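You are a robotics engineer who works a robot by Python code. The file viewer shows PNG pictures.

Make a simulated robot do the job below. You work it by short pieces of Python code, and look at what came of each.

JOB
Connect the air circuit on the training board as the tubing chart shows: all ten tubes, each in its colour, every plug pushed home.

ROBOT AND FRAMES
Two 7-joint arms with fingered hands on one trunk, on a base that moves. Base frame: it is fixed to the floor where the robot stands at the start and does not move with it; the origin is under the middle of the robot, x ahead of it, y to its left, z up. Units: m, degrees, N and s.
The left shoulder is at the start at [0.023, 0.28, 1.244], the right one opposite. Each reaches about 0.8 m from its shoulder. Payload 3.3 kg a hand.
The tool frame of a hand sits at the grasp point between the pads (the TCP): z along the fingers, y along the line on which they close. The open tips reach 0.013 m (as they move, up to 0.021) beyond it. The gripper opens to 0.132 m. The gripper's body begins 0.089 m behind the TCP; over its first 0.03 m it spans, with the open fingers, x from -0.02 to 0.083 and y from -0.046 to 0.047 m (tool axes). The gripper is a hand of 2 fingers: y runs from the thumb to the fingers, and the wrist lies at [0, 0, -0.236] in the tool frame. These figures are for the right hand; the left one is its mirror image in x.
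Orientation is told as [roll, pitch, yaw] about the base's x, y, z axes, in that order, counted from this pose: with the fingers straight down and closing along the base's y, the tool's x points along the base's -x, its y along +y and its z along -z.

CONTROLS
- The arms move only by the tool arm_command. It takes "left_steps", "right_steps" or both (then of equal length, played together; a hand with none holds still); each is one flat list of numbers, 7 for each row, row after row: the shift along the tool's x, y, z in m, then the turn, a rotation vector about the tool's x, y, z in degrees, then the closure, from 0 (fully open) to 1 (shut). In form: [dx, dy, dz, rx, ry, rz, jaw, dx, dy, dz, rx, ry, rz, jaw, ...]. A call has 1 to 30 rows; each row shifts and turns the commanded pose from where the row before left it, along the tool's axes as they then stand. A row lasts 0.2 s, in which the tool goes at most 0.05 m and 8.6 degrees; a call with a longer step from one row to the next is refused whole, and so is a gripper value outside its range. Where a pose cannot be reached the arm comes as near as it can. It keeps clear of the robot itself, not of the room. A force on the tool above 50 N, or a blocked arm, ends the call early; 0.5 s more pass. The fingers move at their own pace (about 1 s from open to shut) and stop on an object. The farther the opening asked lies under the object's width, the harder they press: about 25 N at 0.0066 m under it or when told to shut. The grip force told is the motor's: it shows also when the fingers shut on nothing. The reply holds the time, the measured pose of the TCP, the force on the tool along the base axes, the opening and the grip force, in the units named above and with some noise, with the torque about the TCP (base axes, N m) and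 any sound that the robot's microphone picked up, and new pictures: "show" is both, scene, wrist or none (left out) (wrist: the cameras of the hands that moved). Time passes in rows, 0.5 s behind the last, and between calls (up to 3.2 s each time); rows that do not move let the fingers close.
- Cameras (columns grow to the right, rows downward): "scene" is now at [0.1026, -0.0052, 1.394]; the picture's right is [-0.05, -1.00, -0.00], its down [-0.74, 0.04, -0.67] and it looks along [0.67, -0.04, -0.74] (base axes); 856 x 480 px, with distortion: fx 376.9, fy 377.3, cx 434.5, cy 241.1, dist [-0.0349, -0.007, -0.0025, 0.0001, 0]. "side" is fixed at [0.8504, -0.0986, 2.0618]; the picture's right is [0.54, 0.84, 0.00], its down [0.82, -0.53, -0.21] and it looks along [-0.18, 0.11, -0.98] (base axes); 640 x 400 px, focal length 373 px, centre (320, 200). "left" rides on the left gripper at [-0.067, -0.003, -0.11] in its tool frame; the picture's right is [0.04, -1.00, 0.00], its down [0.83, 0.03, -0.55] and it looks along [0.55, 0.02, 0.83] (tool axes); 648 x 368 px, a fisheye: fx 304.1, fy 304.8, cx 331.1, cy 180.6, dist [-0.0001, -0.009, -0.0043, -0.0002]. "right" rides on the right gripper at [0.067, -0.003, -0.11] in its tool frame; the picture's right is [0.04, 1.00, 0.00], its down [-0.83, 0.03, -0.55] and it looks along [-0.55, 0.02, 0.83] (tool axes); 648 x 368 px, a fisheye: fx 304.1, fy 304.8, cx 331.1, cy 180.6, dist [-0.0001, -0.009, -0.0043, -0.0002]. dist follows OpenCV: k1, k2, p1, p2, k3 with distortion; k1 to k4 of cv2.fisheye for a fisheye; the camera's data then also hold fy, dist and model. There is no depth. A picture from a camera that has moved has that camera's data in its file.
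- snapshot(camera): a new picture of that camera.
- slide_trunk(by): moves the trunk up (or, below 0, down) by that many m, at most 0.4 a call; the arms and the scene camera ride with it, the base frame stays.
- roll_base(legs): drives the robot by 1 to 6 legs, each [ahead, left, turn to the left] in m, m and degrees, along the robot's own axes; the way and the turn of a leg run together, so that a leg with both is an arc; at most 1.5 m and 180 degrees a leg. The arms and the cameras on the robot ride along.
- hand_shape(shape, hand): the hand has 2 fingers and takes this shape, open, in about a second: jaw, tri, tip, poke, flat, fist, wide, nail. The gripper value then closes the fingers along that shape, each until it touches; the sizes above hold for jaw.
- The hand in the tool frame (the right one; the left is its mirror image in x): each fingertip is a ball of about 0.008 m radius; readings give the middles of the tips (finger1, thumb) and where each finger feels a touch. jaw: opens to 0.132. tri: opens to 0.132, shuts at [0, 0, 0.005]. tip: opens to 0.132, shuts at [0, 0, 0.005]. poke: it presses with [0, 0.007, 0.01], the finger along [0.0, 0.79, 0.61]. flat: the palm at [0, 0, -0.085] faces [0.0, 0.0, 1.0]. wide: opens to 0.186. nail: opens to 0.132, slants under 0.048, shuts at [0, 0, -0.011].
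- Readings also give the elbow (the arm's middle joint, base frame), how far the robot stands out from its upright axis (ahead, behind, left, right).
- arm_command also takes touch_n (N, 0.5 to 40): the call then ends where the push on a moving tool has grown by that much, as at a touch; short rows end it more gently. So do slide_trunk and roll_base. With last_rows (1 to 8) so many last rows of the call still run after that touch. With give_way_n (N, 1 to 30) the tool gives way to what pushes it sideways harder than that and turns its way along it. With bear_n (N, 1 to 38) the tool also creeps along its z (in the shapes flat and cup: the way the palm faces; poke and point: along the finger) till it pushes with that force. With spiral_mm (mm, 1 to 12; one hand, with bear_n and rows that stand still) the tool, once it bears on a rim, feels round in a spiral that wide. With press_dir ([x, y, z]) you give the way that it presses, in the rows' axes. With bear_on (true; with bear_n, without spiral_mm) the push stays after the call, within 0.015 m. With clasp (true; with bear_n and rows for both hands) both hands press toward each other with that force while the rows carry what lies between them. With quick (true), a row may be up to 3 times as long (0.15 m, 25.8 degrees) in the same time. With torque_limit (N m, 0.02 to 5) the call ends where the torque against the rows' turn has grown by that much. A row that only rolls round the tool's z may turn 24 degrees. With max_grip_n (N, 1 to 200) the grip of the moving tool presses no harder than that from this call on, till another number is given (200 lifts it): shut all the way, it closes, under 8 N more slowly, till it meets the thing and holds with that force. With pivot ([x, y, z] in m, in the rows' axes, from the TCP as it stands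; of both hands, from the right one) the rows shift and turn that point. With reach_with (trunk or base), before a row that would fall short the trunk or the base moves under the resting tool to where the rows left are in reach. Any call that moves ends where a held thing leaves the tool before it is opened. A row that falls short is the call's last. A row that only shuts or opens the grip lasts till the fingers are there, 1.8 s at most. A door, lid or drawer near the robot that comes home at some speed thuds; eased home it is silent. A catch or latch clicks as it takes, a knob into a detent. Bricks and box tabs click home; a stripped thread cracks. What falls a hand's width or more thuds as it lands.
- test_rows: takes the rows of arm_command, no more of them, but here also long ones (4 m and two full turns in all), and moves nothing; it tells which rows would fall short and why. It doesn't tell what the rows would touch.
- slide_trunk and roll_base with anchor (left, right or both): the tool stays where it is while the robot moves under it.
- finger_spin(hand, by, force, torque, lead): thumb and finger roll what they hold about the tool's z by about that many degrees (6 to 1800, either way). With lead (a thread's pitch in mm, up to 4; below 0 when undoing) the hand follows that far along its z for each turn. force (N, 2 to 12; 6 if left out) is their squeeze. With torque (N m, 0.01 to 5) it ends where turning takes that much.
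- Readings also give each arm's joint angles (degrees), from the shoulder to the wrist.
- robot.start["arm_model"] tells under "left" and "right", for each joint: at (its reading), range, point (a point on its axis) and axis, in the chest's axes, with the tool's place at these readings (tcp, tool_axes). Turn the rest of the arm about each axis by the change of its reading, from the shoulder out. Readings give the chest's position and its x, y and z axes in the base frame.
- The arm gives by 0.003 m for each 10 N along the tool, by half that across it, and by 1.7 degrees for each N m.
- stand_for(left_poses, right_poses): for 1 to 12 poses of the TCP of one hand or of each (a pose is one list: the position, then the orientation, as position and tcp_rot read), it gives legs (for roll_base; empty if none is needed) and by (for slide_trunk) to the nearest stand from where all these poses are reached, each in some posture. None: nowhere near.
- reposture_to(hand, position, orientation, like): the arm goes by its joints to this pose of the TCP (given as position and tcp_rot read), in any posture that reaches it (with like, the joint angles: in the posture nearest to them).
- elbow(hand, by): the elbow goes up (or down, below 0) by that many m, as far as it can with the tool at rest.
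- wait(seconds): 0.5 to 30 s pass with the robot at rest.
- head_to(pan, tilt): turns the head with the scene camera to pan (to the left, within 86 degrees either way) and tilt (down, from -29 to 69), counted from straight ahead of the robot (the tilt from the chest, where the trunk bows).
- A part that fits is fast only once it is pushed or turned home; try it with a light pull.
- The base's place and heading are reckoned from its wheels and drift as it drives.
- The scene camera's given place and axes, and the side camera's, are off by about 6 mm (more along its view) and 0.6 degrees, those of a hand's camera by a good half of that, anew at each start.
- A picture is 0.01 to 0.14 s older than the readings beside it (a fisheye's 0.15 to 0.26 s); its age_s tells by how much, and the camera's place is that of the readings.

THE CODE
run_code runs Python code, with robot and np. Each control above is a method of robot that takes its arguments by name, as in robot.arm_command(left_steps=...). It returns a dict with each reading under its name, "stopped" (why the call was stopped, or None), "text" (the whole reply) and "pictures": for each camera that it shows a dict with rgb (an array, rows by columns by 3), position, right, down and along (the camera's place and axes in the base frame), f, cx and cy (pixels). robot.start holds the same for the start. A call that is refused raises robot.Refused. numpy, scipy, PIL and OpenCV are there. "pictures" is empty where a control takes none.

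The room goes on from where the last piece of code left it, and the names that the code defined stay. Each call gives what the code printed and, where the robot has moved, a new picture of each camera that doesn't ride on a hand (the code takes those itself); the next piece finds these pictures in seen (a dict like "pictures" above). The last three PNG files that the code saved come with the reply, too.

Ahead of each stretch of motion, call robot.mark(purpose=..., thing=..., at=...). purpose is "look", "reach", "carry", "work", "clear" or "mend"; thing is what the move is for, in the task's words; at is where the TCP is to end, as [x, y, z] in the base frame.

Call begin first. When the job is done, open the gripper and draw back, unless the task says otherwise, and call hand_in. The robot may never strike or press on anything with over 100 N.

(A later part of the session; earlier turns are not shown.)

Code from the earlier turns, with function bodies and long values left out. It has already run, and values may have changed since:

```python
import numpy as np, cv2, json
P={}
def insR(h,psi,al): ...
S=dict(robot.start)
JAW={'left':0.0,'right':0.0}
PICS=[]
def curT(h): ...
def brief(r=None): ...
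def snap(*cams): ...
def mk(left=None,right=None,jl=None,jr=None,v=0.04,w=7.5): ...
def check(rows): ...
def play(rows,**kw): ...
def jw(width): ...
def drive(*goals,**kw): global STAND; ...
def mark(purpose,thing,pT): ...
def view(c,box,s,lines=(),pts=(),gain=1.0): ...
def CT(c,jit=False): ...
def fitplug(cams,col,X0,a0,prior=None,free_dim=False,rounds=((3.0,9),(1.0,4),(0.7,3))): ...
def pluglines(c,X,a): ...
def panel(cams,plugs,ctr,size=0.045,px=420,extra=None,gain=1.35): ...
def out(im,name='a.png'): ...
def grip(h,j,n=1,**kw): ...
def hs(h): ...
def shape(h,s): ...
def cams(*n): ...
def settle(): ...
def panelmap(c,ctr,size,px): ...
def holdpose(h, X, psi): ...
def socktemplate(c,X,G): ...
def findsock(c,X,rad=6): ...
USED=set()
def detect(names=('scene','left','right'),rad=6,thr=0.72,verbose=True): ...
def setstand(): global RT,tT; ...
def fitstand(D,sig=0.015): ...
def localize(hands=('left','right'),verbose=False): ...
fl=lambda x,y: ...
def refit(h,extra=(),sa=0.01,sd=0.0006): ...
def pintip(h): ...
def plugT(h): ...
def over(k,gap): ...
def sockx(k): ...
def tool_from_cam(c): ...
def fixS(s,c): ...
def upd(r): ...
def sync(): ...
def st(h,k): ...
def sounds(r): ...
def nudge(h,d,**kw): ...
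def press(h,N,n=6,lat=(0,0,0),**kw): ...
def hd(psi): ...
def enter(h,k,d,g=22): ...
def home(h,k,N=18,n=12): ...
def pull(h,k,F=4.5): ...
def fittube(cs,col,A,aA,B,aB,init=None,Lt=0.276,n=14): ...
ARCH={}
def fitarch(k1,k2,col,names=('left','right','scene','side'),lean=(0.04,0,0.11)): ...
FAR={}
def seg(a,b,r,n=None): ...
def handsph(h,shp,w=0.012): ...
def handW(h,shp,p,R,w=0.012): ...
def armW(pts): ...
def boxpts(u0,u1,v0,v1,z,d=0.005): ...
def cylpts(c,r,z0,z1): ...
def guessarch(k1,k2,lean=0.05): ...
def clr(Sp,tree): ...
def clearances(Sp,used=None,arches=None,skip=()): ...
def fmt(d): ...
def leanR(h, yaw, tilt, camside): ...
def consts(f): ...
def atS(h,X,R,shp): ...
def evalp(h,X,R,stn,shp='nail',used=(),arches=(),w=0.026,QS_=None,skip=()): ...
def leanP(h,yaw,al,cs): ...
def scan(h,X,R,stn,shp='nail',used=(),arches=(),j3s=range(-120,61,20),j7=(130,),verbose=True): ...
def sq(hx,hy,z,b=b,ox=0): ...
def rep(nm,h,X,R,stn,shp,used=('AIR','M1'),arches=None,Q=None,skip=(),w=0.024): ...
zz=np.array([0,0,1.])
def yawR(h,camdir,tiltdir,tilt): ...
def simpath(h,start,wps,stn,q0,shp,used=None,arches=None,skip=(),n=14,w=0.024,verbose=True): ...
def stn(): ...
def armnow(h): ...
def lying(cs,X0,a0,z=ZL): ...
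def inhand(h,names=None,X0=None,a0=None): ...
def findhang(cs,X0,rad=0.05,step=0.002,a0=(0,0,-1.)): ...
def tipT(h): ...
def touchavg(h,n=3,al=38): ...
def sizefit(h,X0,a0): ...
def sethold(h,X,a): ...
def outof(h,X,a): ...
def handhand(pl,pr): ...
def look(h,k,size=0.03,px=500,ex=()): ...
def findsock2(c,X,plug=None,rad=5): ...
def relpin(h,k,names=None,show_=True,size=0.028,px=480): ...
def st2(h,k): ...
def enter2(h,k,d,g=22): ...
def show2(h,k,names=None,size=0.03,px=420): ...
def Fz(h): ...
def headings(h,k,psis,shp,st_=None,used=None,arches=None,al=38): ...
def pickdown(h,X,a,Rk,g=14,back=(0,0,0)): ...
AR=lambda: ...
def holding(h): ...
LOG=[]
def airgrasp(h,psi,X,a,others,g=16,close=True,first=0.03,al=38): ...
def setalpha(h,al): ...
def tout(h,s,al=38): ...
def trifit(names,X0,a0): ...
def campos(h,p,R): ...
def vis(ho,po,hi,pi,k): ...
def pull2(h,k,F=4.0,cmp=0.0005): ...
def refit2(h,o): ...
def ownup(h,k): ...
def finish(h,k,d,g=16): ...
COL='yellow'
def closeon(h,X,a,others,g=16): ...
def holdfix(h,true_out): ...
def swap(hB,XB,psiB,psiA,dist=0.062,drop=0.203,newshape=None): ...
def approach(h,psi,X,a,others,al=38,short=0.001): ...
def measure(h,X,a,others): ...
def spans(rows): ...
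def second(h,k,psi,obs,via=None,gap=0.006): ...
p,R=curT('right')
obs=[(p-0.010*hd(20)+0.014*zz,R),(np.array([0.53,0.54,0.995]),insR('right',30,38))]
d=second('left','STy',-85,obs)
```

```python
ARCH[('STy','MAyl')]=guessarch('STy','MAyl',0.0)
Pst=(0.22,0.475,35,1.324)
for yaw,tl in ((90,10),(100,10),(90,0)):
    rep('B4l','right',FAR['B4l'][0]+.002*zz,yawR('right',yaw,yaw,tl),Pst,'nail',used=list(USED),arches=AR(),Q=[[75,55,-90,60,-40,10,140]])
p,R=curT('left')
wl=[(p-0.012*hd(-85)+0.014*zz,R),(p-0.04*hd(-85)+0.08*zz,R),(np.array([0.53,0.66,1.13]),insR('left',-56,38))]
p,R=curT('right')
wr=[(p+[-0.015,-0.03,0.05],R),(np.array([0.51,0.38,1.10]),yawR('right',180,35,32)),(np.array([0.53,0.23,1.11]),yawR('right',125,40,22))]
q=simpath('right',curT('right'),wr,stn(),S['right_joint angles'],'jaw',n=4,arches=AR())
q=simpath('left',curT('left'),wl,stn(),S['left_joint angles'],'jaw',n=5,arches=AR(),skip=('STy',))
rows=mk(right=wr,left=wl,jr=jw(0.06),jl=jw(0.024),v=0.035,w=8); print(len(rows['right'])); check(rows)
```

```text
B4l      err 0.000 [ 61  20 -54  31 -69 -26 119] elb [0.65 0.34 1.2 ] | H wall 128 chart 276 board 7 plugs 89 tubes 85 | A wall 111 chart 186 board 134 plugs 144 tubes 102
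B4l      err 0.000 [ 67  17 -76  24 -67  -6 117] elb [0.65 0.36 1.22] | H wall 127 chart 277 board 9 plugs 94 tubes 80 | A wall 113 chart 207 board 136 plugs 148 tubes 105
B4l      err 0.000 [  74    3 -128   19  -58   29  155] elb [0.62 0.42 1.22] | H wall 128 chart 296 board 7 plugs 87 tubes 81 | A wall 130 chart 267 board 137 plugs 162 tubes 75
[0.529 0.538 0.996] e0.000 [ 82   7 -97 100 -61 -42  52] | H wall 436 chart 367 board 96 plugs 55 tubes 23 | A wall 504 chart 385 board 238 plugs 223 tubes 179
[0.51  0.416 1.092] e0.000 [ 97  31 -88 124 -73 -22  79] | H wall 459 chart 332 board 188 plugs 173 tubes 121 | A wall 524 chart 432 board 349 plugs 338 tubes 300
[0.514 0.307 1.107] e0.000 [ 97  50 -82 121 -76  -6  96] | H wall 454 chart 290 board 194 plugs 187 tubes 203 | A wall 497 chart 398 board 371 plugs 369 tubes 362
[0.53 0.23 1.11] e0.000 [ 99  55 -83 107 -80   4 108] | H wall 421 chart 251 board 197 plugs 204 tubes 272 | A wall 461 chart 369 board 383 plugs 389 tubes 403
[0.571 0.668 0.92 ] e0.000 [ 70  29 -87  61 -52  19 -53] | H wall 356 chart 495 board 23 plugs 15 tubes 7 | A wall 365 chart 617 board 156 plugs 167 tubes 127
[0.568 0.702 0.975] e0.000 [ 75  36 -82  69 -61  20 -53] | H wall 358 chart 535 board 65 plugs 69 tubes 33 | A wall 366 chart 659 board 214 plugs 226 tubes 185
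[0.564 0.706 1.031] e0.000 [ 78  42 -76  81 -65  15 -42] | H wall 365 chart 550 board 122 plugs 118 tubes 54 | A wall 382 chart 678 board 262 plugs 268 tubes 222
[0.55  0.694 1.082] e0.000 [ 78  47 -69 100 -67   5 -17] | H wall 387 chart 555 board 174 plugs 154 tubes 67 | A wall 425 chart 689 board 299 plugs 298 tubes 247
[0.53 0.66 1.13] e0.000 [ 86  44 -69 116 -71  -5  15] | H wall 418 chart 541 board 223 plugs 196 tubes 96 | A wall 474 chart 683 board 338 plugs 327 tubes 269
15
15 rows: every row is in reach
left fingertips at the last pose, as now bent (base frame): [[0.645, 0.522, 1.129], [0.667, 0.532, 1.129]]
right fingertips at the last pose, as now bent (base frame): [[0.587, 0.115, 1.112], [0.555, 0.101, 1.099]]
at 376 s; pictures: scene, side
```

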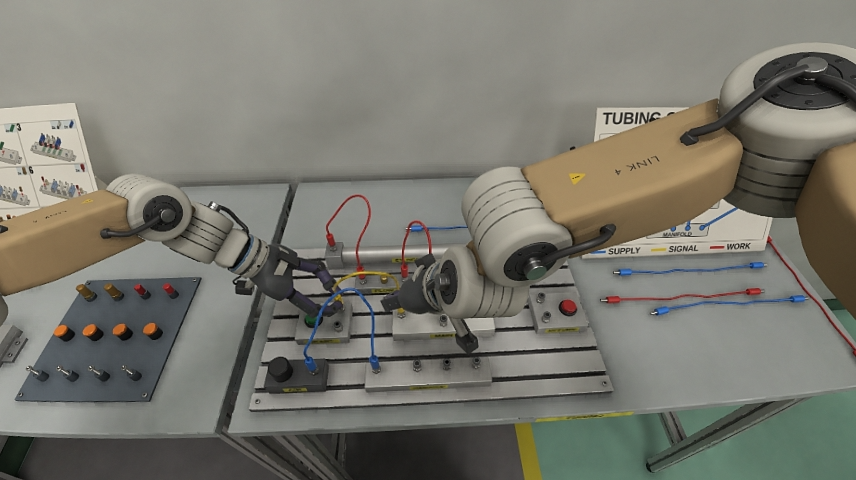

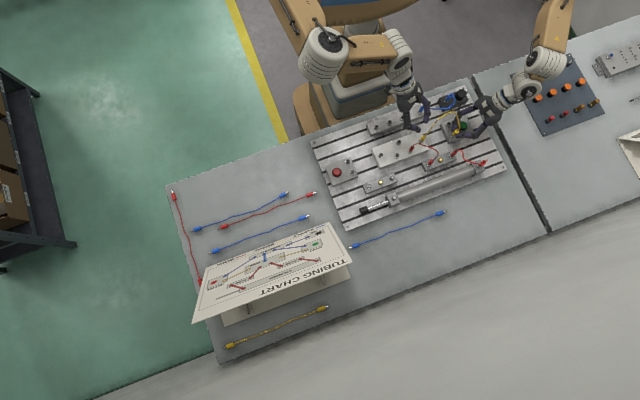

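```python
mark('clear','yellow plug',wl[-1][0]); grip('left',jw(0.022),n=1)
rows=mk(right=wr,left=wl,jr=jw(0.022),jl=jw(0.028),v=0.035,w=8); play(rows)
snap('scene','side','left','right')
try: fitarch('STy','MAyl','yellow',lean=(0.0,0.0,0.11))
except Exception as e: print(e)
COL='blue'
mark('reach','blue tube behind the cylinder',(0.791,0.524,0.86))
shape('right','nail')
drive((0.22,0.485,39)); settle(); snap('scene','side','left','right'); localize(); brief()
XB4,aB4=lying(cams('scene','side'),*FAR['B4l']); print(XB4,aB4)
Rk=yawR('right',95,90,12); Xk=atS('right',XB4+.002*zz,Rk,'nail'); pre=Xk+[0.004,0,0.04]
wr=[(np.array([0.795,0.515,0.99]),yawR('right',105,88,14)),(pre,Rk)]
q=simpath('right',curT('right'),wr,stn(),S['right_joint angles'],'nail',n=5,arches=AR(),w=0.06)
rows=mk(right=wr,jr=jw(0.024),v=0.03,w=8); print(len(rows['right'])); check(rows)
```

```text
apex [0.532  0.6097 1.0356] max u 0.5706847169608681
base [ 0.218  0.487 38.251] None
scene inliers 8 of 8 shift [-2.7 -6.3] -0.72
with hands [-0.1  0.1] 0.0
t 385.9 stopped: None
left T [0.4782 0.8695 1.1323] z [ 0.59 -0.18 -0.79] F [0.0, 0.0, 0.1] w 0.0281 g 0.0 q [ 88  44 -72 116 -68  -5  15]
right T [0.748  0.5355 1.1096] z [ 0.07  0.37 -0.93] F [0.2, -0.6, 0.1] w 0.1316 g 0.0 q [ 112   56 -103  109  -69    8  111]
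[0.7919 0.5254 0.857 ] [-0.0123  0.9999 -0.    ]
[0.748 0.536 1.11 ] e0.000 [104  56 -91 107 -75   5 109] | H wall 192 chart 285 board 199 plugs 201 tubes 115 | A wall 191 chart 212 board 366 plugs 353 tubes 250
[0.77  0.521 1.094] e0.000 [ 99  55 -88 100 -79   5 122] | H wall 168 chart 281 board 187 plugs 189 tubes 118 | A wall 167 chart 201 board 356 plugs 344 tubes 249
[0.786 0.516 1.052] e0.000 [ 91  52 -85  91 -79   2 135] | H wall 134 chart 267 board 152 plugs 163 tubes 102 | A wall 145 chart 181 board 321 plugs 311 tubes 226
[0.795 0.515 0.994] e0.000 [ 80  49 -79  81 -78  -3 143] | H wall 117 chart 260 board 102 plugs 131 tubes 83 | A wall 124 chart 158 board 270 plugs 262 tubes 190
[0.797 0.528 0.888] e0.000 [ 63  38 -67  60 -73 -14 137] | H wall 112 chart 272 board 17 plugs 85 tubes 71 | A wall 108 chart 146 board 171 plugs 175 tubes 123
13
13 rows: every row is in reach
right fingertips at the last pose, as now bent (base frame): [[0.961, 0.328, 0.885], [0.813, 0.347, 0.883]]
at 386 s; pictures: scene, side
```

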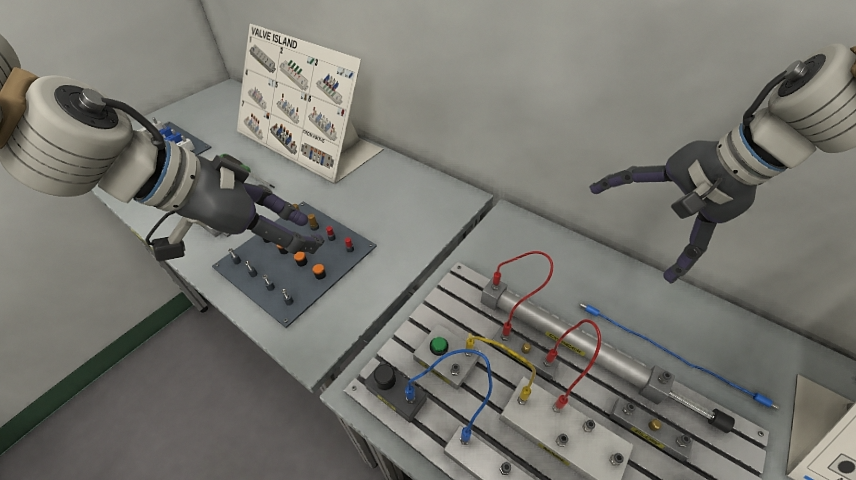

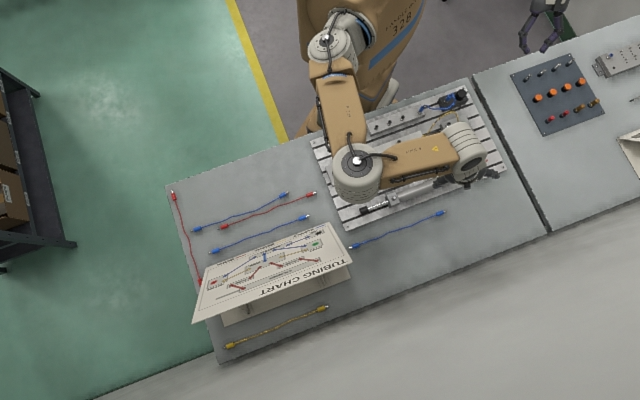

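```python
play(rows); settle(); snap('right','scene'); hs('right')
X,a=lying(cams('right'),XB4,aB4); print(X,a,np.degrees(np.arctan2(a[1],a[0])),tipT('right'))
c=CT(P['right'])
out(view(c,(130,30,530,330),2,lines=pluglines(c,X,a),gain=1.3))
```

```text
right t 390.2 w 0.0235 g 0.0 tips [[-0.0008, 0.02, -0.0107], [0.0003, -0.0202, -0.0112]] touch None F [-0.28, -0.05, 0.17] T [0.7974 0.5286 0.8891]
[0.7909 0.5275 0.857 ] [0.0005 1.     0.    ] 89.96975713861983 [0.7973 0.526  0.8997]
at 390 s; pictures: scene, side, a.png
```

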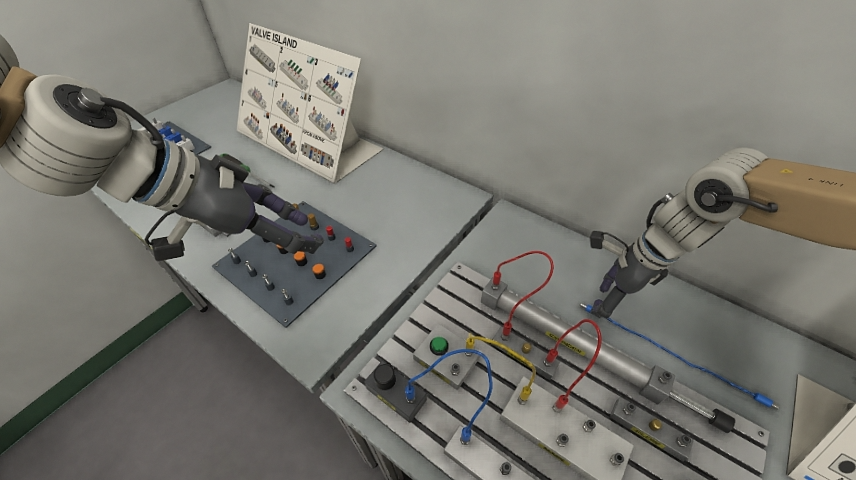

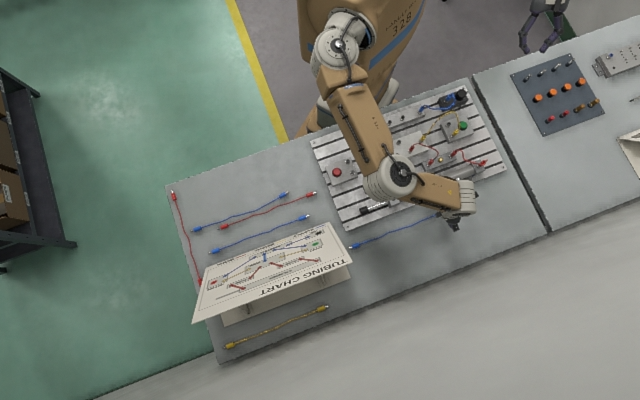

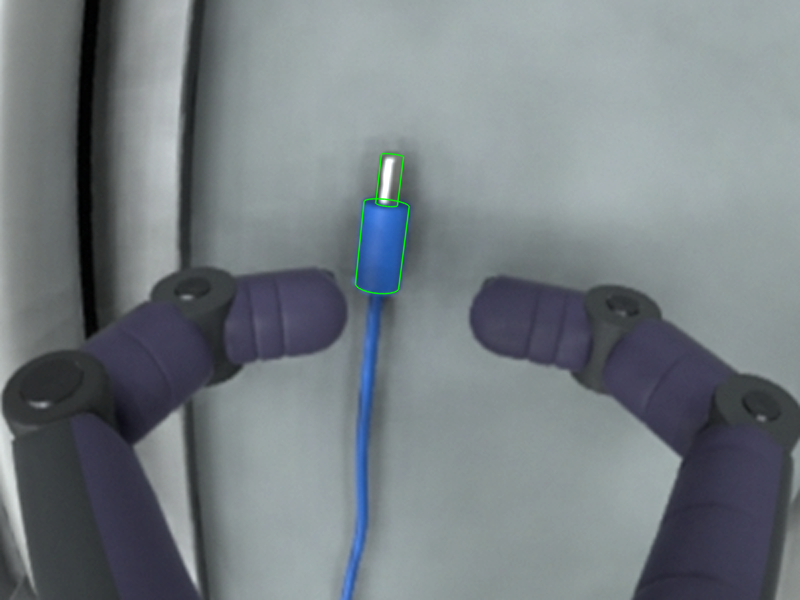

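```python
Rk=yawR('right',92,92,11)
ok=pickdown('right',X+[0.002,0,0],a,Rk)
wps=[(np.array([0.795,0.515,0.96]),yawR('right',94,85,16)),(np.array([0.80,0.45,1.10]),yawR('right',125,78,24)),(np.array([0.795,0.44,1.20]),yawR('right',175,78,26)),(np.array([0.775,0.52,1.245]),yawR('right',228,86,25))]
q=simpath('right',curT('right'),wps,stn(),S['right_joint angles'],'nail',n=6,w=0.01,arches=AR())
rows=mk(right=wps,v=0.026,w=6.5); print(len(rows['right'])); check(rows)
```

```text
clear wall 126 chart 276 board 9 plugs 90 tubes 83
STOP stopped in row 6 (right hand): the force on the tool changed by as much as was asked; the commanded pose now lies on the row's line, as far along as the tool got
right t 393.5 w 0.0239 g 0.0 tips [[-0.0008, 0.02, -0.0107], [0.0003, -0.0202, -0.0112]] touch [[-0.0053, 0.0147, -0.0027], None] F [0.4, -0.5, -0.3] T [0.793  0.53   0.8477]
plug-tips along -0.2 side -3.2
right t 394.8 w 0.0109 g 6.0 tips [[-0.0003, 0.0114, -0.0124], [0.0005, -0.0134, -0.0134]] touch [[-0.0011, 0.0052, -0.0114], [-0.0006, -0.0083, -0.0098]] F [0.16, 0.09, 1.75] T [0.7924 0.53   0.8469]
right t 397.3 w 0.0083 g 6.1 tips [[-0.0001, 0.0104, -0.0113], [0.0005, -0.0136, -0.012]] touch [[-0.0004, 0.0044, -0.0092], [-0.0002, -0.0079, -0.0099]] F [-0.2, -0.26, -0.44] T [0.7923 0.5287 0.8595]
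right plug vs tips mm: out -4.2 along 4.8 side -0.3 | alpha 93.6 side 0.8
[0.792 0.529 0.859] e0.000 [ 64  36 -77  57 -66  -9 141] | H wall 132 chart 275 board 12 plugs 93 tubes 78 | A wall 116 chart 152 board 144 plugs 152 tubes 107
[0.797 0.49  1.02 ] e0.000 [ 75  58 -68  91 -80  -5 147] | H wall 131 chart 227 board 134 plugs 146 tubes 111 | A wall 132 chart 146 board 287 plugs 273 tubes 213
[0.8   0.446 1.127] e0.000 [ 94  71 -73 101 -84   8 115] | H wall 145 chart 207 board 232 plugs 220 tubes 191 | A wall 145 chart 197 board 374 plugs 369 tubes 313
[0.796 0.44  1.188] e0.000 [122  70 -97 100 -84  18  87] | H wall 145 chart 210 board 291 plugs 278 tubes 233 | A wall 149 chart 242 board 385 plugs 378 tubes 350
[0.789 0.457 1.224] e0.000 [ 132   64 -105   97  -84   24   60] | H wall 151 chart 238 board 329 plugs 318 tubes 249 | A wall 150 chart 271 board 385 plugs 378 tubes 350
[0.775 0.52  1.245] e0.000 [ 130   51 -103   90  -82   28   34] | H wall 160 chart 315 board 349 plugs 351 tubes 242 | A wall 155 chart 293 board 385 plugs 378 tubes 350
28
28 rows: every row is in reach
right fingertips at the last pose, as now bent (base frame): [[0.857, 0.337, 1.259], [0.872, 0.318, 1.254]]
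at 397 s; pictures: scene, side, a.png
```

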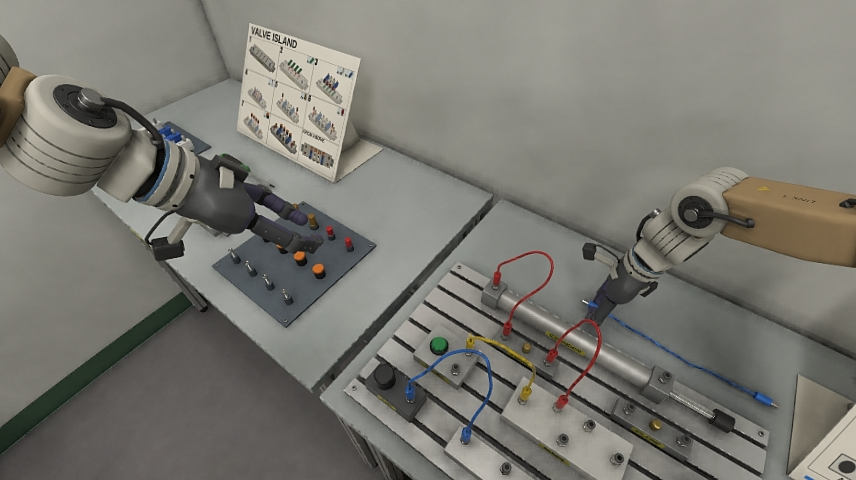

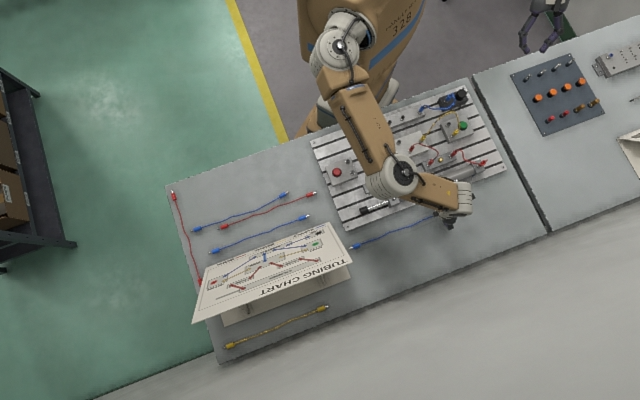

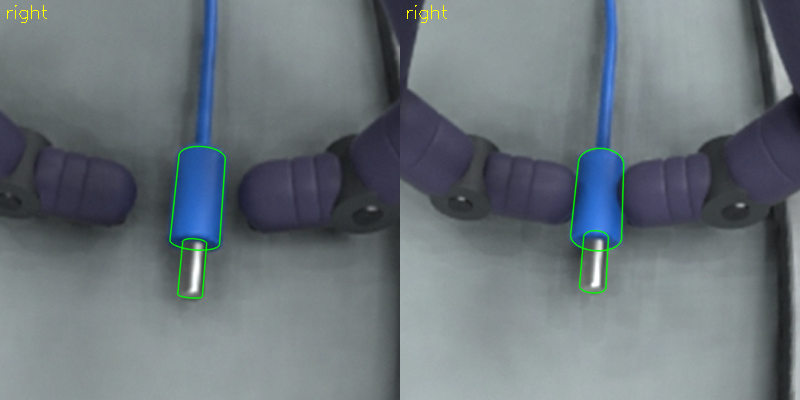

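```python
mark('carry','blue tube',(0.505,0.32,1.24))
play(rows); print(tout('right',S,90))
if holding('right'):
    drive((0.09,0.53,0)); settle(); snap('scene','side','left','right'); localize(); brief(); print(tout('right',S,90))
headings('left','STb',(-80,-70,-60,-50,-35,-20,0),'jaw'); headings('right','M2',(50,65,80,95),'nail'); headings('right','M2',(65,80),'jaw')
```

```text
out [0. 2.] al [-0.2 -0.1] apart 23.7 g 6.1
base [0.09  0.526 1.57 ] None
scene inliers 8 of 8 shift [2.2 7.6] 0.85
with hands [-0. -0.] 0.02
t 409.8 stopped: None
left T [0.526  0.6654 1.1323] z [ 0.35 -0.5  -0.79] F [-0.3, 0.1, -0.1] w 0.0281 g 0.0 q [ 88  44 -72 116 -68  -5  15]
right T [0.5476 0.2077 1.2458] z [ 0.28  0.32 -0.91] F [-0.3, 0.2, 0.0] w 0.0074 g 5.9 q [ 140   50 -120   93  -71   33   39]
out [-0.5  2.5] al [-0.4  0.5] apart 22.9 g 5.9
left STb -80 e0.000 [ 64  36 -83  80 -49   7 -44] | H board 19 plugs 8 tubes 10 | A tubes 113 chart 632
left STb -70 e0.000 [ 60  39 -79  88 -46  -3 -35] | H board 19 plugs 11 tubes 5 | A tubes 107 chart 635
left STb -60 e0.000 [ 56  41 -76  95 -43 -14 -26] | H board 19 plugs 13 tubes -1 | A tubes 102 chart 634
left STb -50 e0.000 [ 52  41 -74 101 -41 -25 -17] | H board 18 plugs 15 tubes -8 | A tubes 96 chart 630
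left STb -35 e0.000 [ 49  39 -74 106 -40 -41  -4] | H board 17 plugs 19 tubes -7 | A tubes 89 chart 617
left STb -20 e0.000 [ 50  34 -76 108 -44 -56  14] | H board 17 plugs 23 tubes -6 | A tubes 85 chart 598
left STb 0 e0.000 [ 65  19 -92 101 -72 -64  72] | H board 19 plugs 29 tubes -6 | A tubes 84 chart 562
right M2 50 e0.000 [ 46  20 -78 104 -41 -50  -9] | H board 20 plugs 21 tubes 45 | A tubes 169 chart 374
right M2 65 e0.000 [ 50  23 -78 100 -44 -35 -19] | H board 20 plugs 28 tubes 52 | A tubes 170 chart 350
right M2 80 e0.000 [ 55  22 -81  93 -47 -19 -30] | H board 20 plugs 32 tubes 53 | A tubes 147 chart 327
right M2 95 e0.000 [ 62  19 -85  83 -50  -3 -42] | H board 20 plugs 35 tubes 45 | A tubes 121 chart 308
right M2 65 e0.000 [ 52  25 -79 104 -46 -34 -15] | H board 20 plugs 27 tubes 51 | A tubes 181 chart 354
right M2 80 e0.000 [ 57  25 -81  97 -48 -18 -27] | H board 20 plugs 32 tubes 56 | A tubes 157 chart 330
at 410 s; pictures: scene, side
```

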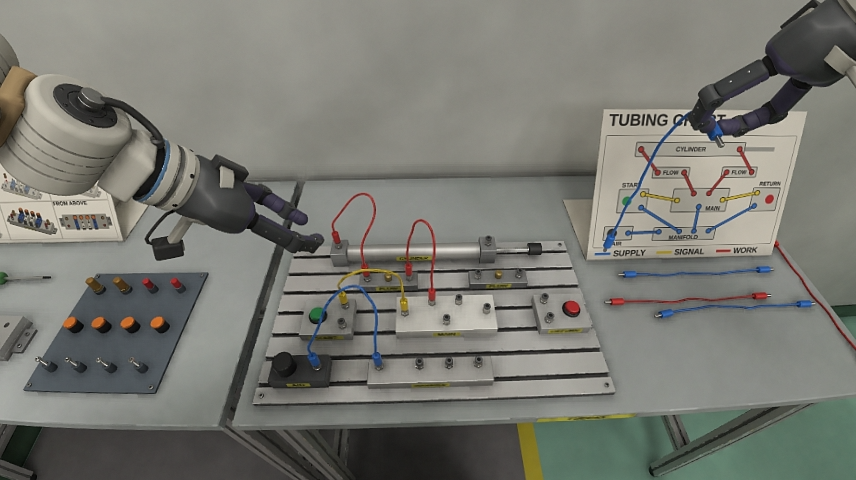

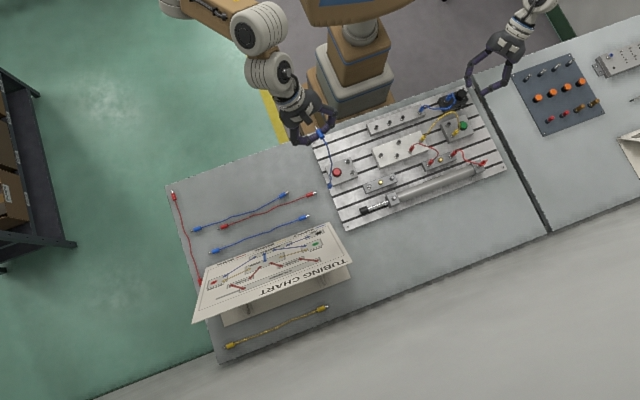

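```python
wr=[(np.array([0.505,0.32,1.245]),insR('right',55,22))]
wl=[(np.array([0.51,0.52,1.10]),insR('left',-57,38)),(np.array([0.518,0.432,1.008]),insR('left',-60,38))]
q=simpath('left',curT('left'),wl,stn(),S['left_joint angles'],'jaw',n=5,w=0.028,arches=AR())
rows=mk(right=wr,left=wl,v=0.026,w=5); print(len(rows['right'])); check(rows)
mark('carry','blue tube',wr[-1][0])
play(rows); upd(robot.wait(seconds=1.0)); snap('left','right','scene'); print(tout('right',S,90))
cs=cams('left','right','scene')
Xh,ah=findhang(cs,np.array([0.55,0.375,1.003]),rad=0.036); print(Xh,ah)
out(panel(cs,[(Xh,ah)],Xh,size=0.04,px=360))
```

```text
[0.526 0.665 1.132] e0.000 [ 88  44 -71 115 -69  -5  15] | H wall 422 chart 547 board 222 plugs 194 tubes 92 | A wall 481 chart 689 board 341 plugs 330 tubes 274
[0.515 0.593 1.124] e0.000 [ 89  31 -75 114 -69 -12  23] | H wall 432 chart 490 board 224 plugs 184 tubes 74 | A wall 490 chart 636 board 332 plugs 313 tubes 245
[0.51  0.529 1.104] e0.000 [ 87  20 -78 108 -68 -18  25] | H wall 436 chart 437 board 204 plugs 161 tubes 76 | A wall 491 chart 584 board 319 plugs 295 tubes 213
[0.511 0.476 1.068] e0.000 [ 82  10 -79  98 -64 -23  19] | H wall 433 chart 382 board 168 plugs 130 tubes 70 | A wall 479 chart 532 board 299 plugs 264 tubes 175
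[0.518 0.432 1.008] e0.000 [ 72   2 -80  84 -56 -28   3] | H wall 425 chart 325 board 108 plugs 92 tubes 43 | A wall 464 chart 475 board 247 plugs 206 tubes 123
13
13 rows: every row is in reach
left fingertips at the last pose, as now bent (base frame): [[0.578, 0.299, 1.004], [0.619, 0.313, 1.004]]
right fingertips at the last pose, as now bent (base frame): [[0.553, 0.206, 1.255], [0.568, 0.189, 1.256]]
out [0.5 3.5] al [0.1 0. ] apart 22.9 g 6.4
[0.5529 0.3609 0.9998] [-0.0124 -0.027  -0.9996]
at 417 s; pictures: scene, side, a.png
```

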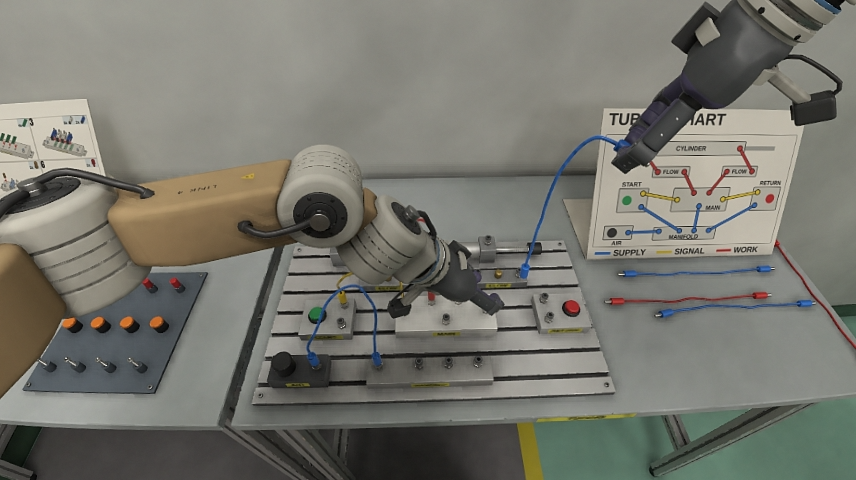

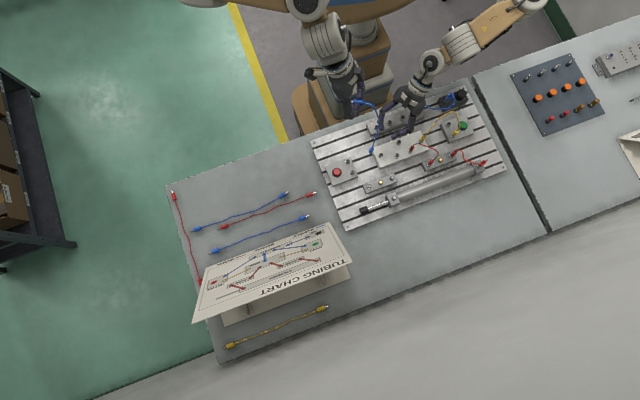

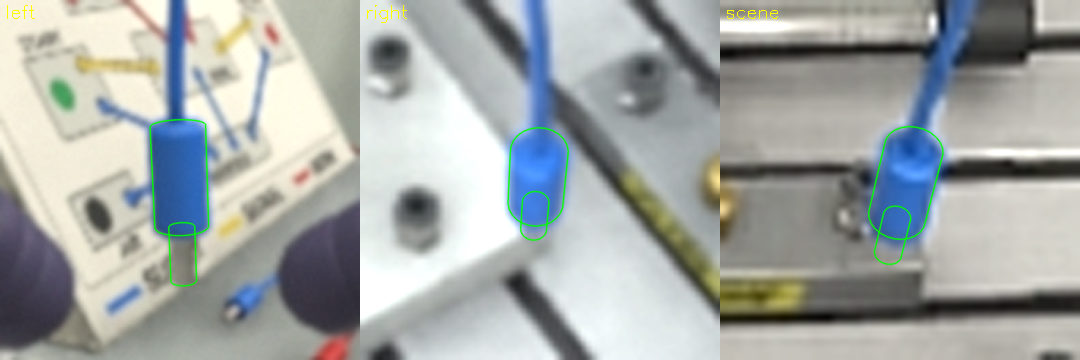

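```python
def oldout(i,h,al=38):
    c=CT(PICS[i]); c0=CT(P[h]); p,R=curT(h)
    M=lambda c:np.c_[c['right'],c['down'],c['along']]
    Rt=M(c)@M(c0).T@R; pt=c['position']-Rt@(R.T@(c0['position']-p))
    tips=pt+Rt@np.mean(PICS[i]['S'][h+'_fingertips'],0); sx=1 if h=='right' else -1
    a0=Rt@np.array([sx*np.sin(np.radians(al)),0,np.cos(np.radians(al))]); n=Rt@np.array([-sx*np.cos(np.radians(al)),0,np.sin(np.radians(al))])
    X,a=fitplug([c],COL,tips,a0,prior=lambda X,a:(a-a0)/0.003)[:2]
    print(i,PICS[i]['cam'],PICS[i]['S']['time'],'w',PICS[i]['S'][h+'_grip_width'],'out %.1f along %.1f'%((X-tips)@n*1e3,(X-tips)@a*1e3))
for i in (72,76,79,82): oldout(i,'left')
for i in (100,103): oldout(i,'right')
Xm,am=approach('left',-60,Xh,ah,('right','scene'),short=0.0015)
```

```text
72 left 55.9 w 0.0218 out 1.7 along 0.6
76 left 57.3 w 0.0097 out -4.0 along -0.1
79 left 61.2 w 0.0207 out 1.6 along 0.6
82 left 62.3 w 0.0119 out 2.0 along 0.8
100 right 74.9 w 0.0219 out 0.0 along 0.4
103 right 76.2 w 0.0104 out 1.6 along 0.7
left plug vs tips mm: out 2.4 along 2.8 side 0.9 | alpha 38.3 side 1.0
multi 2.4 tri 1.7 size 0.8 | along 2.2 side 0.8
at 419 s; pictures: scene, side, a.png
```

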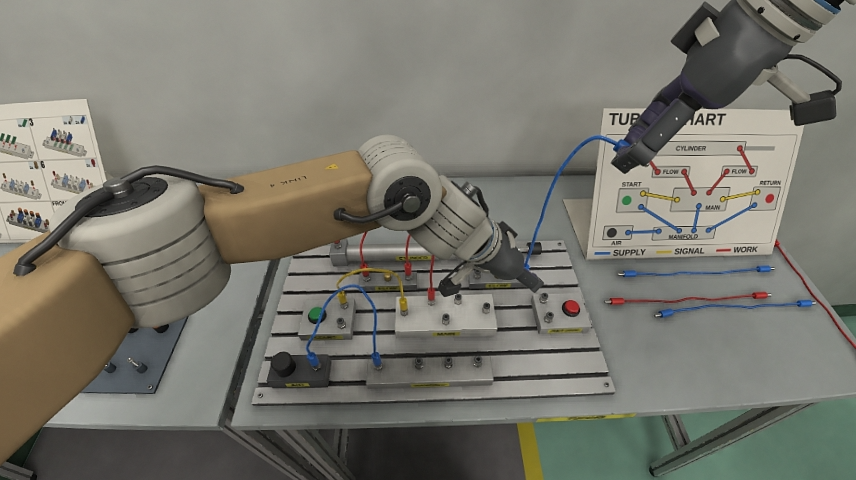

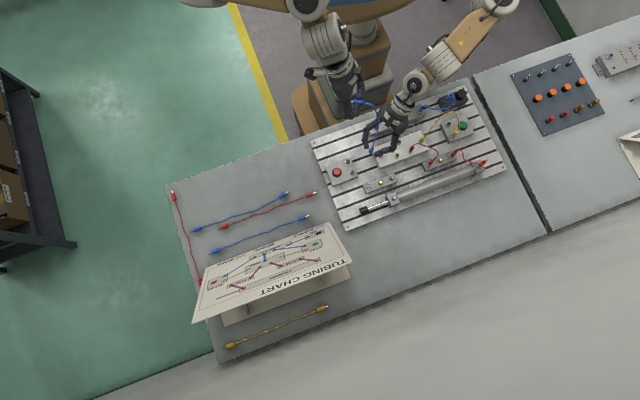

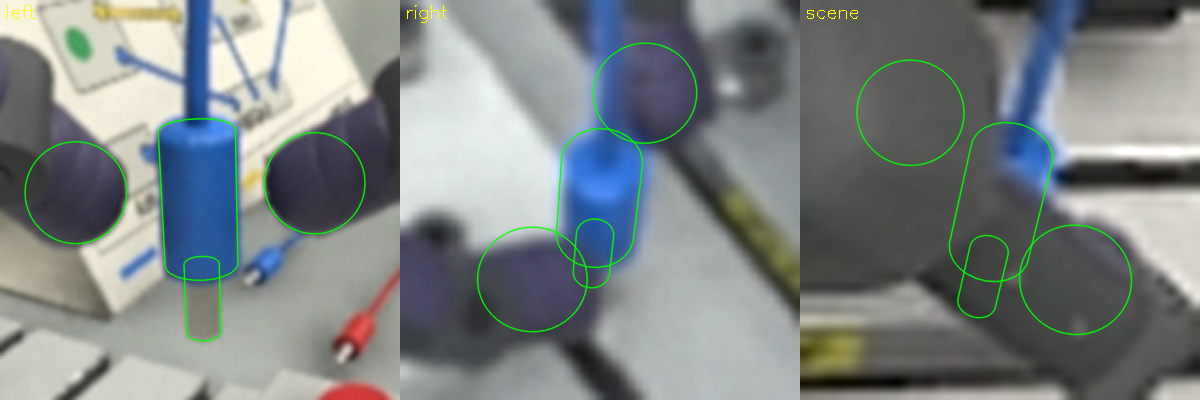

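```python
m=closeon('left',Xm,am,('right','scene')); print(LOG[-1])
if -0.6<m<1.2:
    holdfix('left',m*1.8)
    Xh,ah=swap('left',(0.535,0.43,1.21),-64,58)
```

```text
left touch out [[-1.2, -0.3], [-1.0, -0.1]] mean -0.6 apart 23.2 g 16.0
closed: out -0.1 along 1.3 side 0.7
left HOLD [-0.0008  0.001   0.0059] [-0.619  0.013  0.785]
('left', 'blue', 'jaw', 2.4, 0.8, -0.1, -0.6)
at 421 s; pictures: scene, side
```

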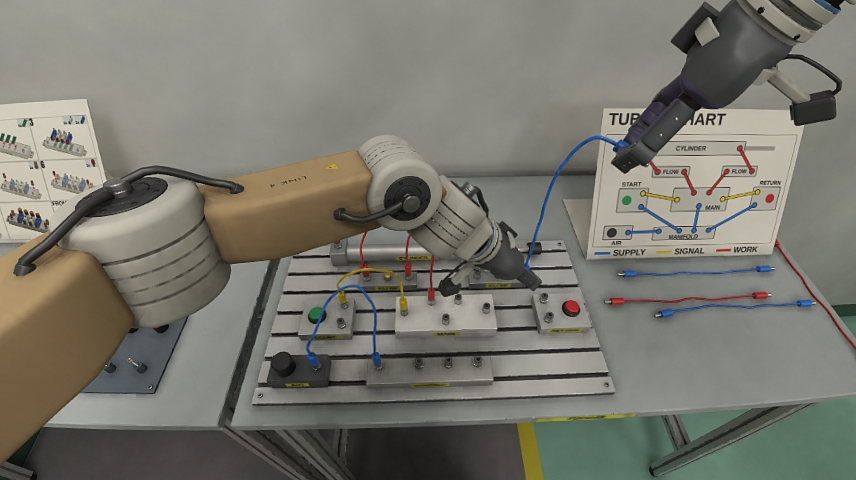

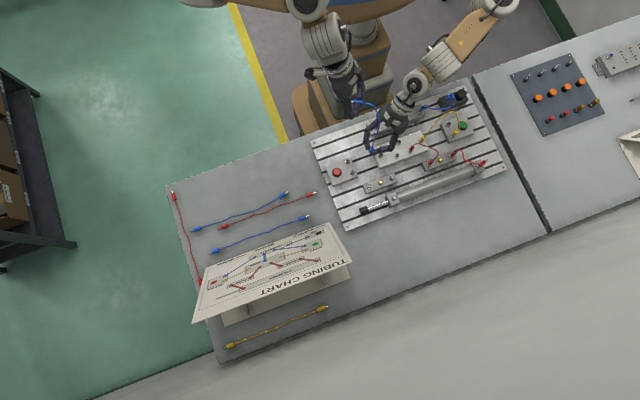

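```python
settle(); m=touchavg('left',2)
if m>-0.85:
    holdfix('left',m*1.8)
    Xh,ah=swap('left',(0.535,0.43,1.21),-64,58)
```

```text
left touch out [[-1.0, 0.2], [-1.1, -0.7]] mean -0.7 apart 23.2 g 15.8
left HOLD [-0.0014  0.001   0.0049] [-0.619  0.013  0.785]
hh [np.float64(0.102), np.float64(0.109)]
13 rows: every row is in reach
left fingertips at the last pose, as now bent (base frame): [[0.604, 0.3, 1.21], [0.626, 0.306, 1.211]]
right fingertips at the last pose, as now bent (base frame): [[0.564, 0.267, 1.007], [0.581, 0.25, 1.007]]
out [-1.3 -0.3] al [-0.7  0.1] apart 23.2 g 15.7 | out [0.3 3.5] al [-0.3  0. ] apart 23.0 g 6.4
[0.5035 0.3885 1.0013] [ 0.1225 -0.0179 -0.9923] tips [0.5024 0.3796 1.0077]
at 428 s; pictures: scene, side, a.png
```

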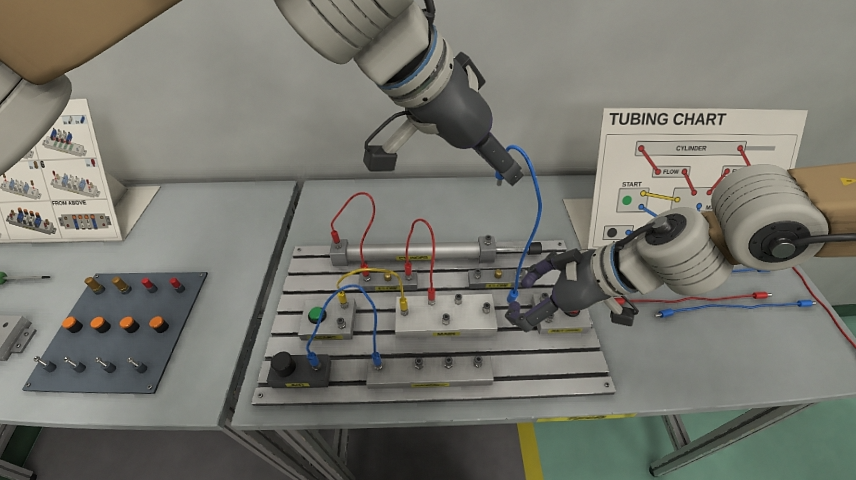

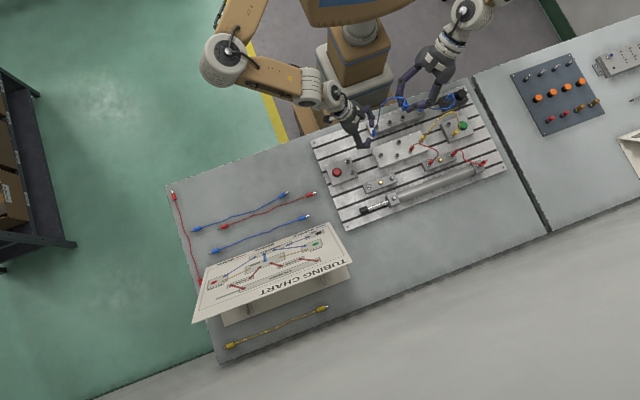

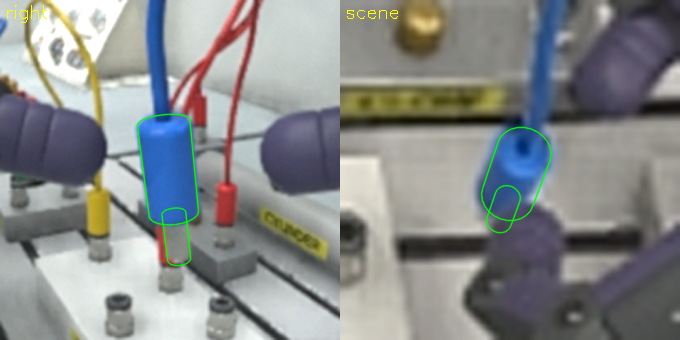

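```python
def centre(h,Xm,am,others,tri_t=None,size_t=None,along_t=1.2):
    for it in range(2):
        Xt,_=trifit((h,others[0]),Xm,am); ot=outof(h,Xt,am); o=outof(h,*sizefit(h,Xm,am))
        es=[x-t for x,t in ((ot[0],tri_t),(o[0],size_t)) if t is not None]; e=np.mean(es); dl=o[1]-along_t
        print('errors',np.round(es,1),'along %.1f'%o[1])
        if abs(e)<(0.7 if it==0 else 1.0) and abs(dl)<2.2: return True
        if it==1 or abs(e)>8 or np.ptp(es)>3: return False
        nudge(h,1e-3*(e*o[3]+np.clip(dl,-5,5)*am+0.5*(o[2]+0.3)*curT(h)[1][:,1])); settle(); snap(h,*others)
Xm,am=approach('right',60,Xh,ah,('scene',),short=-0.0015)
if centre('right',Xm,am,('scene',),tri_t=-1.0,size_t=0.0):
    m=closeon('right',Xm,am,('scene',)); print(LOG[-1],tout('left',S))
```

```text
right plug vs tips mm: out -0.0 along 0.6 side -0.2 | alpha 37.9 side -0.1
multi -0.0 tri 0.2 size -1.8 | along -0.1 side -0.3
errors [ 1.2 -1.8] along -0.1
right touch out [[0.0, 1.5], [0.1, 2.1]] mean 0.9 apart 24.2 g 16.0
closed: out -1.3 along -0.6 side -0.6
right HOLD [ 0.0005 -0.0014 -0.0123] [ 0.613 -0.008  0.79 ]
('right', 'blue', 'nail', -0.0, -1.8, -1.3, 0.9) out [-1.2 -0.4] al [-0.9  0.1] apart 23.2 g 16.5
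at 431 s; pictures: scene, side, a.png
```

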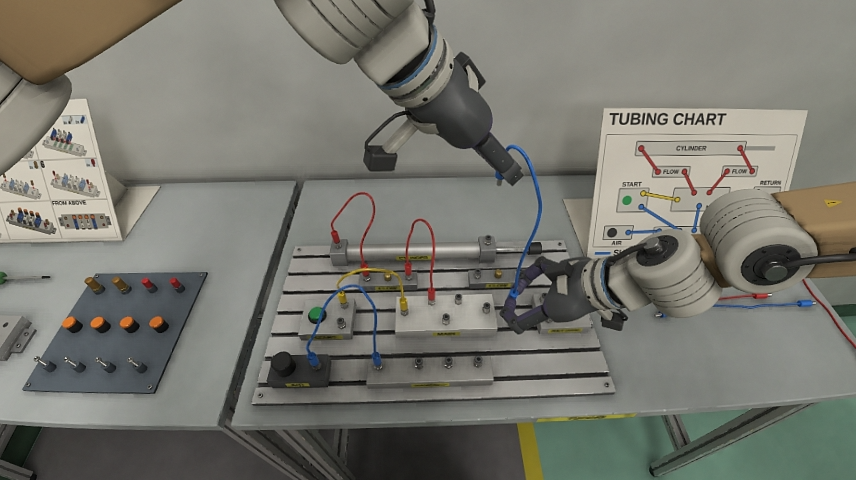

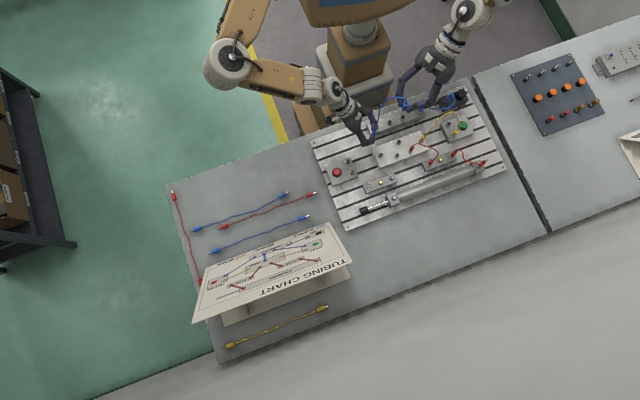

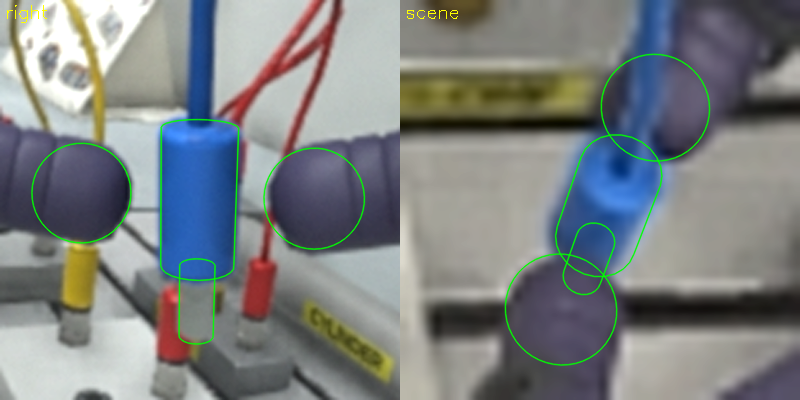

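```python
holdfix('right',0.6)
wl=[holdpose('left',(0.535,0.58,1.19),-70),holdpose('left',(0.53,0.685,1.09),-75),holdpose('left',(0.529,0.678,0.985),-75),holdpose('left',over('STb',0.006),-75)]
for X_,ps in (((0.47,0.52,1.0),60),((0.46,0.525,1.01),65),((0.45,0.53,1.01),70)):
    vis('right',holdpose('right',X_,ps),'left',wl[-1],'STb')
wr=[holdpose('right',(0.485,0.46,1.04),62),holdpose('right',(0.465,0.52,1.03),68),holdpose('right',(0.45,0.53,1.01),70)]
q=simpath('left',curT('left'),wl,stn(),S['left_joint angles'],'jaw',n=8,w=0.012,arches=AR())
q=simpath('right',curT('right'),wr,stn(),S['right_joint angles'],'nail',n=3,w=0.012,arches=AR())
rows=mk(right=wr,left=wl,v=0.024,w=5); check(rows); spans(rows)
```

```text
right HOLD [-0.0006 -0.0013 -0.0106] [ 0.613 -0.008  0.79 ]
vis [5. 4. 2.] dist 0.30 bearing 65 off-axis 10 vert -8
vis [ 1.  1. -0.] dist 0.31 bearing 65 off-axis 11 vert -10
vis [11.  9.  6.] dist 0.31 bearing 64 off-axis 13 vert -10
[0.536 0.431 1.215] e0.000 [104   0 -75  77 -70  -1  16] | H wall 409 chart 385 board 314 plugs 279 tubes 187 | A wall 454 chart 540 board 404 plugs 392 tubes 308
[0.536 0.501 1.21 ] e0.000 [103  14 -75  90 -70   3  13] | H wall 407 chart 432 board 310 plugs 266 tubes 167 | A wall 448 chart 584 board 406 plugs 402 tubes 301
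[0.535 0.564 1.199] e0.000 [101  25 -75  97 -69   7   7] | H wall 406 chart 477 board 299 plugs 255 tubes 155 | A wall 442 chart 624 board 407 plugs 388 tubes 300
[0.534 0.623 1.176] e0.000 [ 97  36 -75 100 -69  11  -2] | H wall 405 chart 519 board 276 plugs 238 tubes 126 | A wall 437 chart 662 board 383 plugs 369 tubes 297
[0.531 0.677 1.125] e0.000 [ 88  44 -74 101 -67  12 -15] | H wall 406 chart 554 board 212 plugs 187 tubes 92 | A wall 434 chart 692 board 337 plugs 332 tubes 276
[0.53  0.686 1.068] e0.000 [ 79  46 -73  99 -64   8 -23] | H wall 407 chart 551 board 156 plugs 131 tubes 48 | A wall 433 chart 686 board 283 plugs 282 tubes 233
[0.529 0.681 1.   ] e0.000 [ 68  43 -72  95 -60   2 -31] | H wall 408 chart 533 board 92 plugs 66 tubes 8 | A wall 434 chart 665 board 215 plugs 218 tubes 176
[0.53  0.667 0.936] e0.000 [ 59  39 -72  87 -54  -1 -40] | H wall 407 chart 509 board 38 plugs 14 tubes 2 | A wall 433 chart 638 board 150 plugs 156 tubes 122
[0.508 0.395 0.994] e0.000 [ 77  49 -98 119 -35 -23  -9] | H wall 439 chart 267 board 107 plugs 98 tubes 129 | A wall 511 chart 346 board 240 plugs 233 tubes 267
[0.485 0.47  1.031] e0.000 [ 78  35 -84 117 -56 -20  10] | H wall 453 chart 337 board 145 plugs 129 tubes 96 | A wall 496 chart 382 board 279 plugs 269 tubes 244
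[0.451 0.536 1.001] e0.000 [ 70  24 -81 112 -57 -25   4] | H wall 481 chart 391 board 118 plugs 93 tubes 66 | A wall 501 chart 377 board 244 plugs 230 tubes 210
22 rows: every row is in reach
left fingertips at the last pose, as now bent (base frame): [[0.645, 0.533, 0.93], [0.668, 0.535, 0.931]]
right fingertips at the last pose, as now bent (base frame): [[0.539, 0.424, 1.009], [0.56, 0.411, 1.009]]
span [224, 222, 220, 219, 219, 220, 222, 224, 225, 224, 224, 222, 219, 211, 197, 185, 176, 169, 166, 165, 166, 166] min hh 0.113
at 431 s; pictures: scene, side
```

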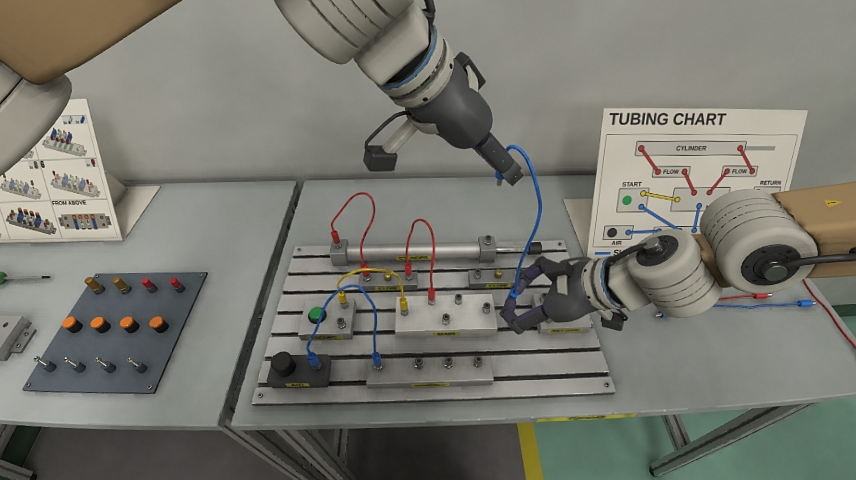

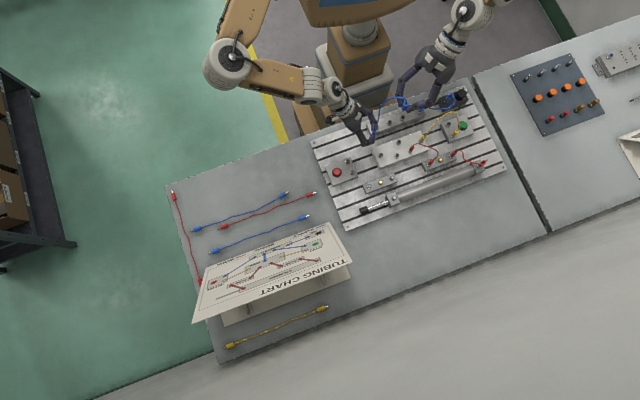

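```python
wl[0]=holdpose('left',(0.535,0.575,1.175),-70); wl[1]=holdpose('left',(0.53,0.683,1.08),-75)
rows=mk(right=wr,left=wl,v=0.024,w=5); spans(rows)
mark('carry','blue tube',wl[-1][0])
play(rows); settle(); snap('left','right','scene','side'); print(tout('left',S),'|',tout('right',S)); refit2('left','right')
d=relpin('left','STb')
```

```text
span [224, 221, 217, 213, 211, 209, 208, 208, 209, 210, 212, 212, 209, 199, 186, 176, 169, 166, 165, 166, 166] min hh 0.113
out [0.4 0.1] al [-0.6 -0.7] apart 22.8 g 15.9 | out [0.  1.6] al [2.  1.4] apart 24.2 g 16.2
left plug vs tips mm: out 3.3 along 2.5 side 0.8 | alpha 38.5 side 0.2
left HOLD [0.0007 0.0009 0.0084] [-0.623  0.004  0.783]
  left score 0.91 sock shift [-0.6 -0.2  0.2] lateral -1.9 up 2.4 bearing -78
  right score 0.89 sock shift [ 2.  -0.2  1.3] lateral 0.8 up 4.3 bearing 64
left STb pin-socket [1.7 1.2 3.3] +- [0.3 0.7 0.5] model [ 1.7 -1.5  2.1] axis [ 0.007  0.007 -1.   ]
at 437 s; pictures: scene, side, a.png
```

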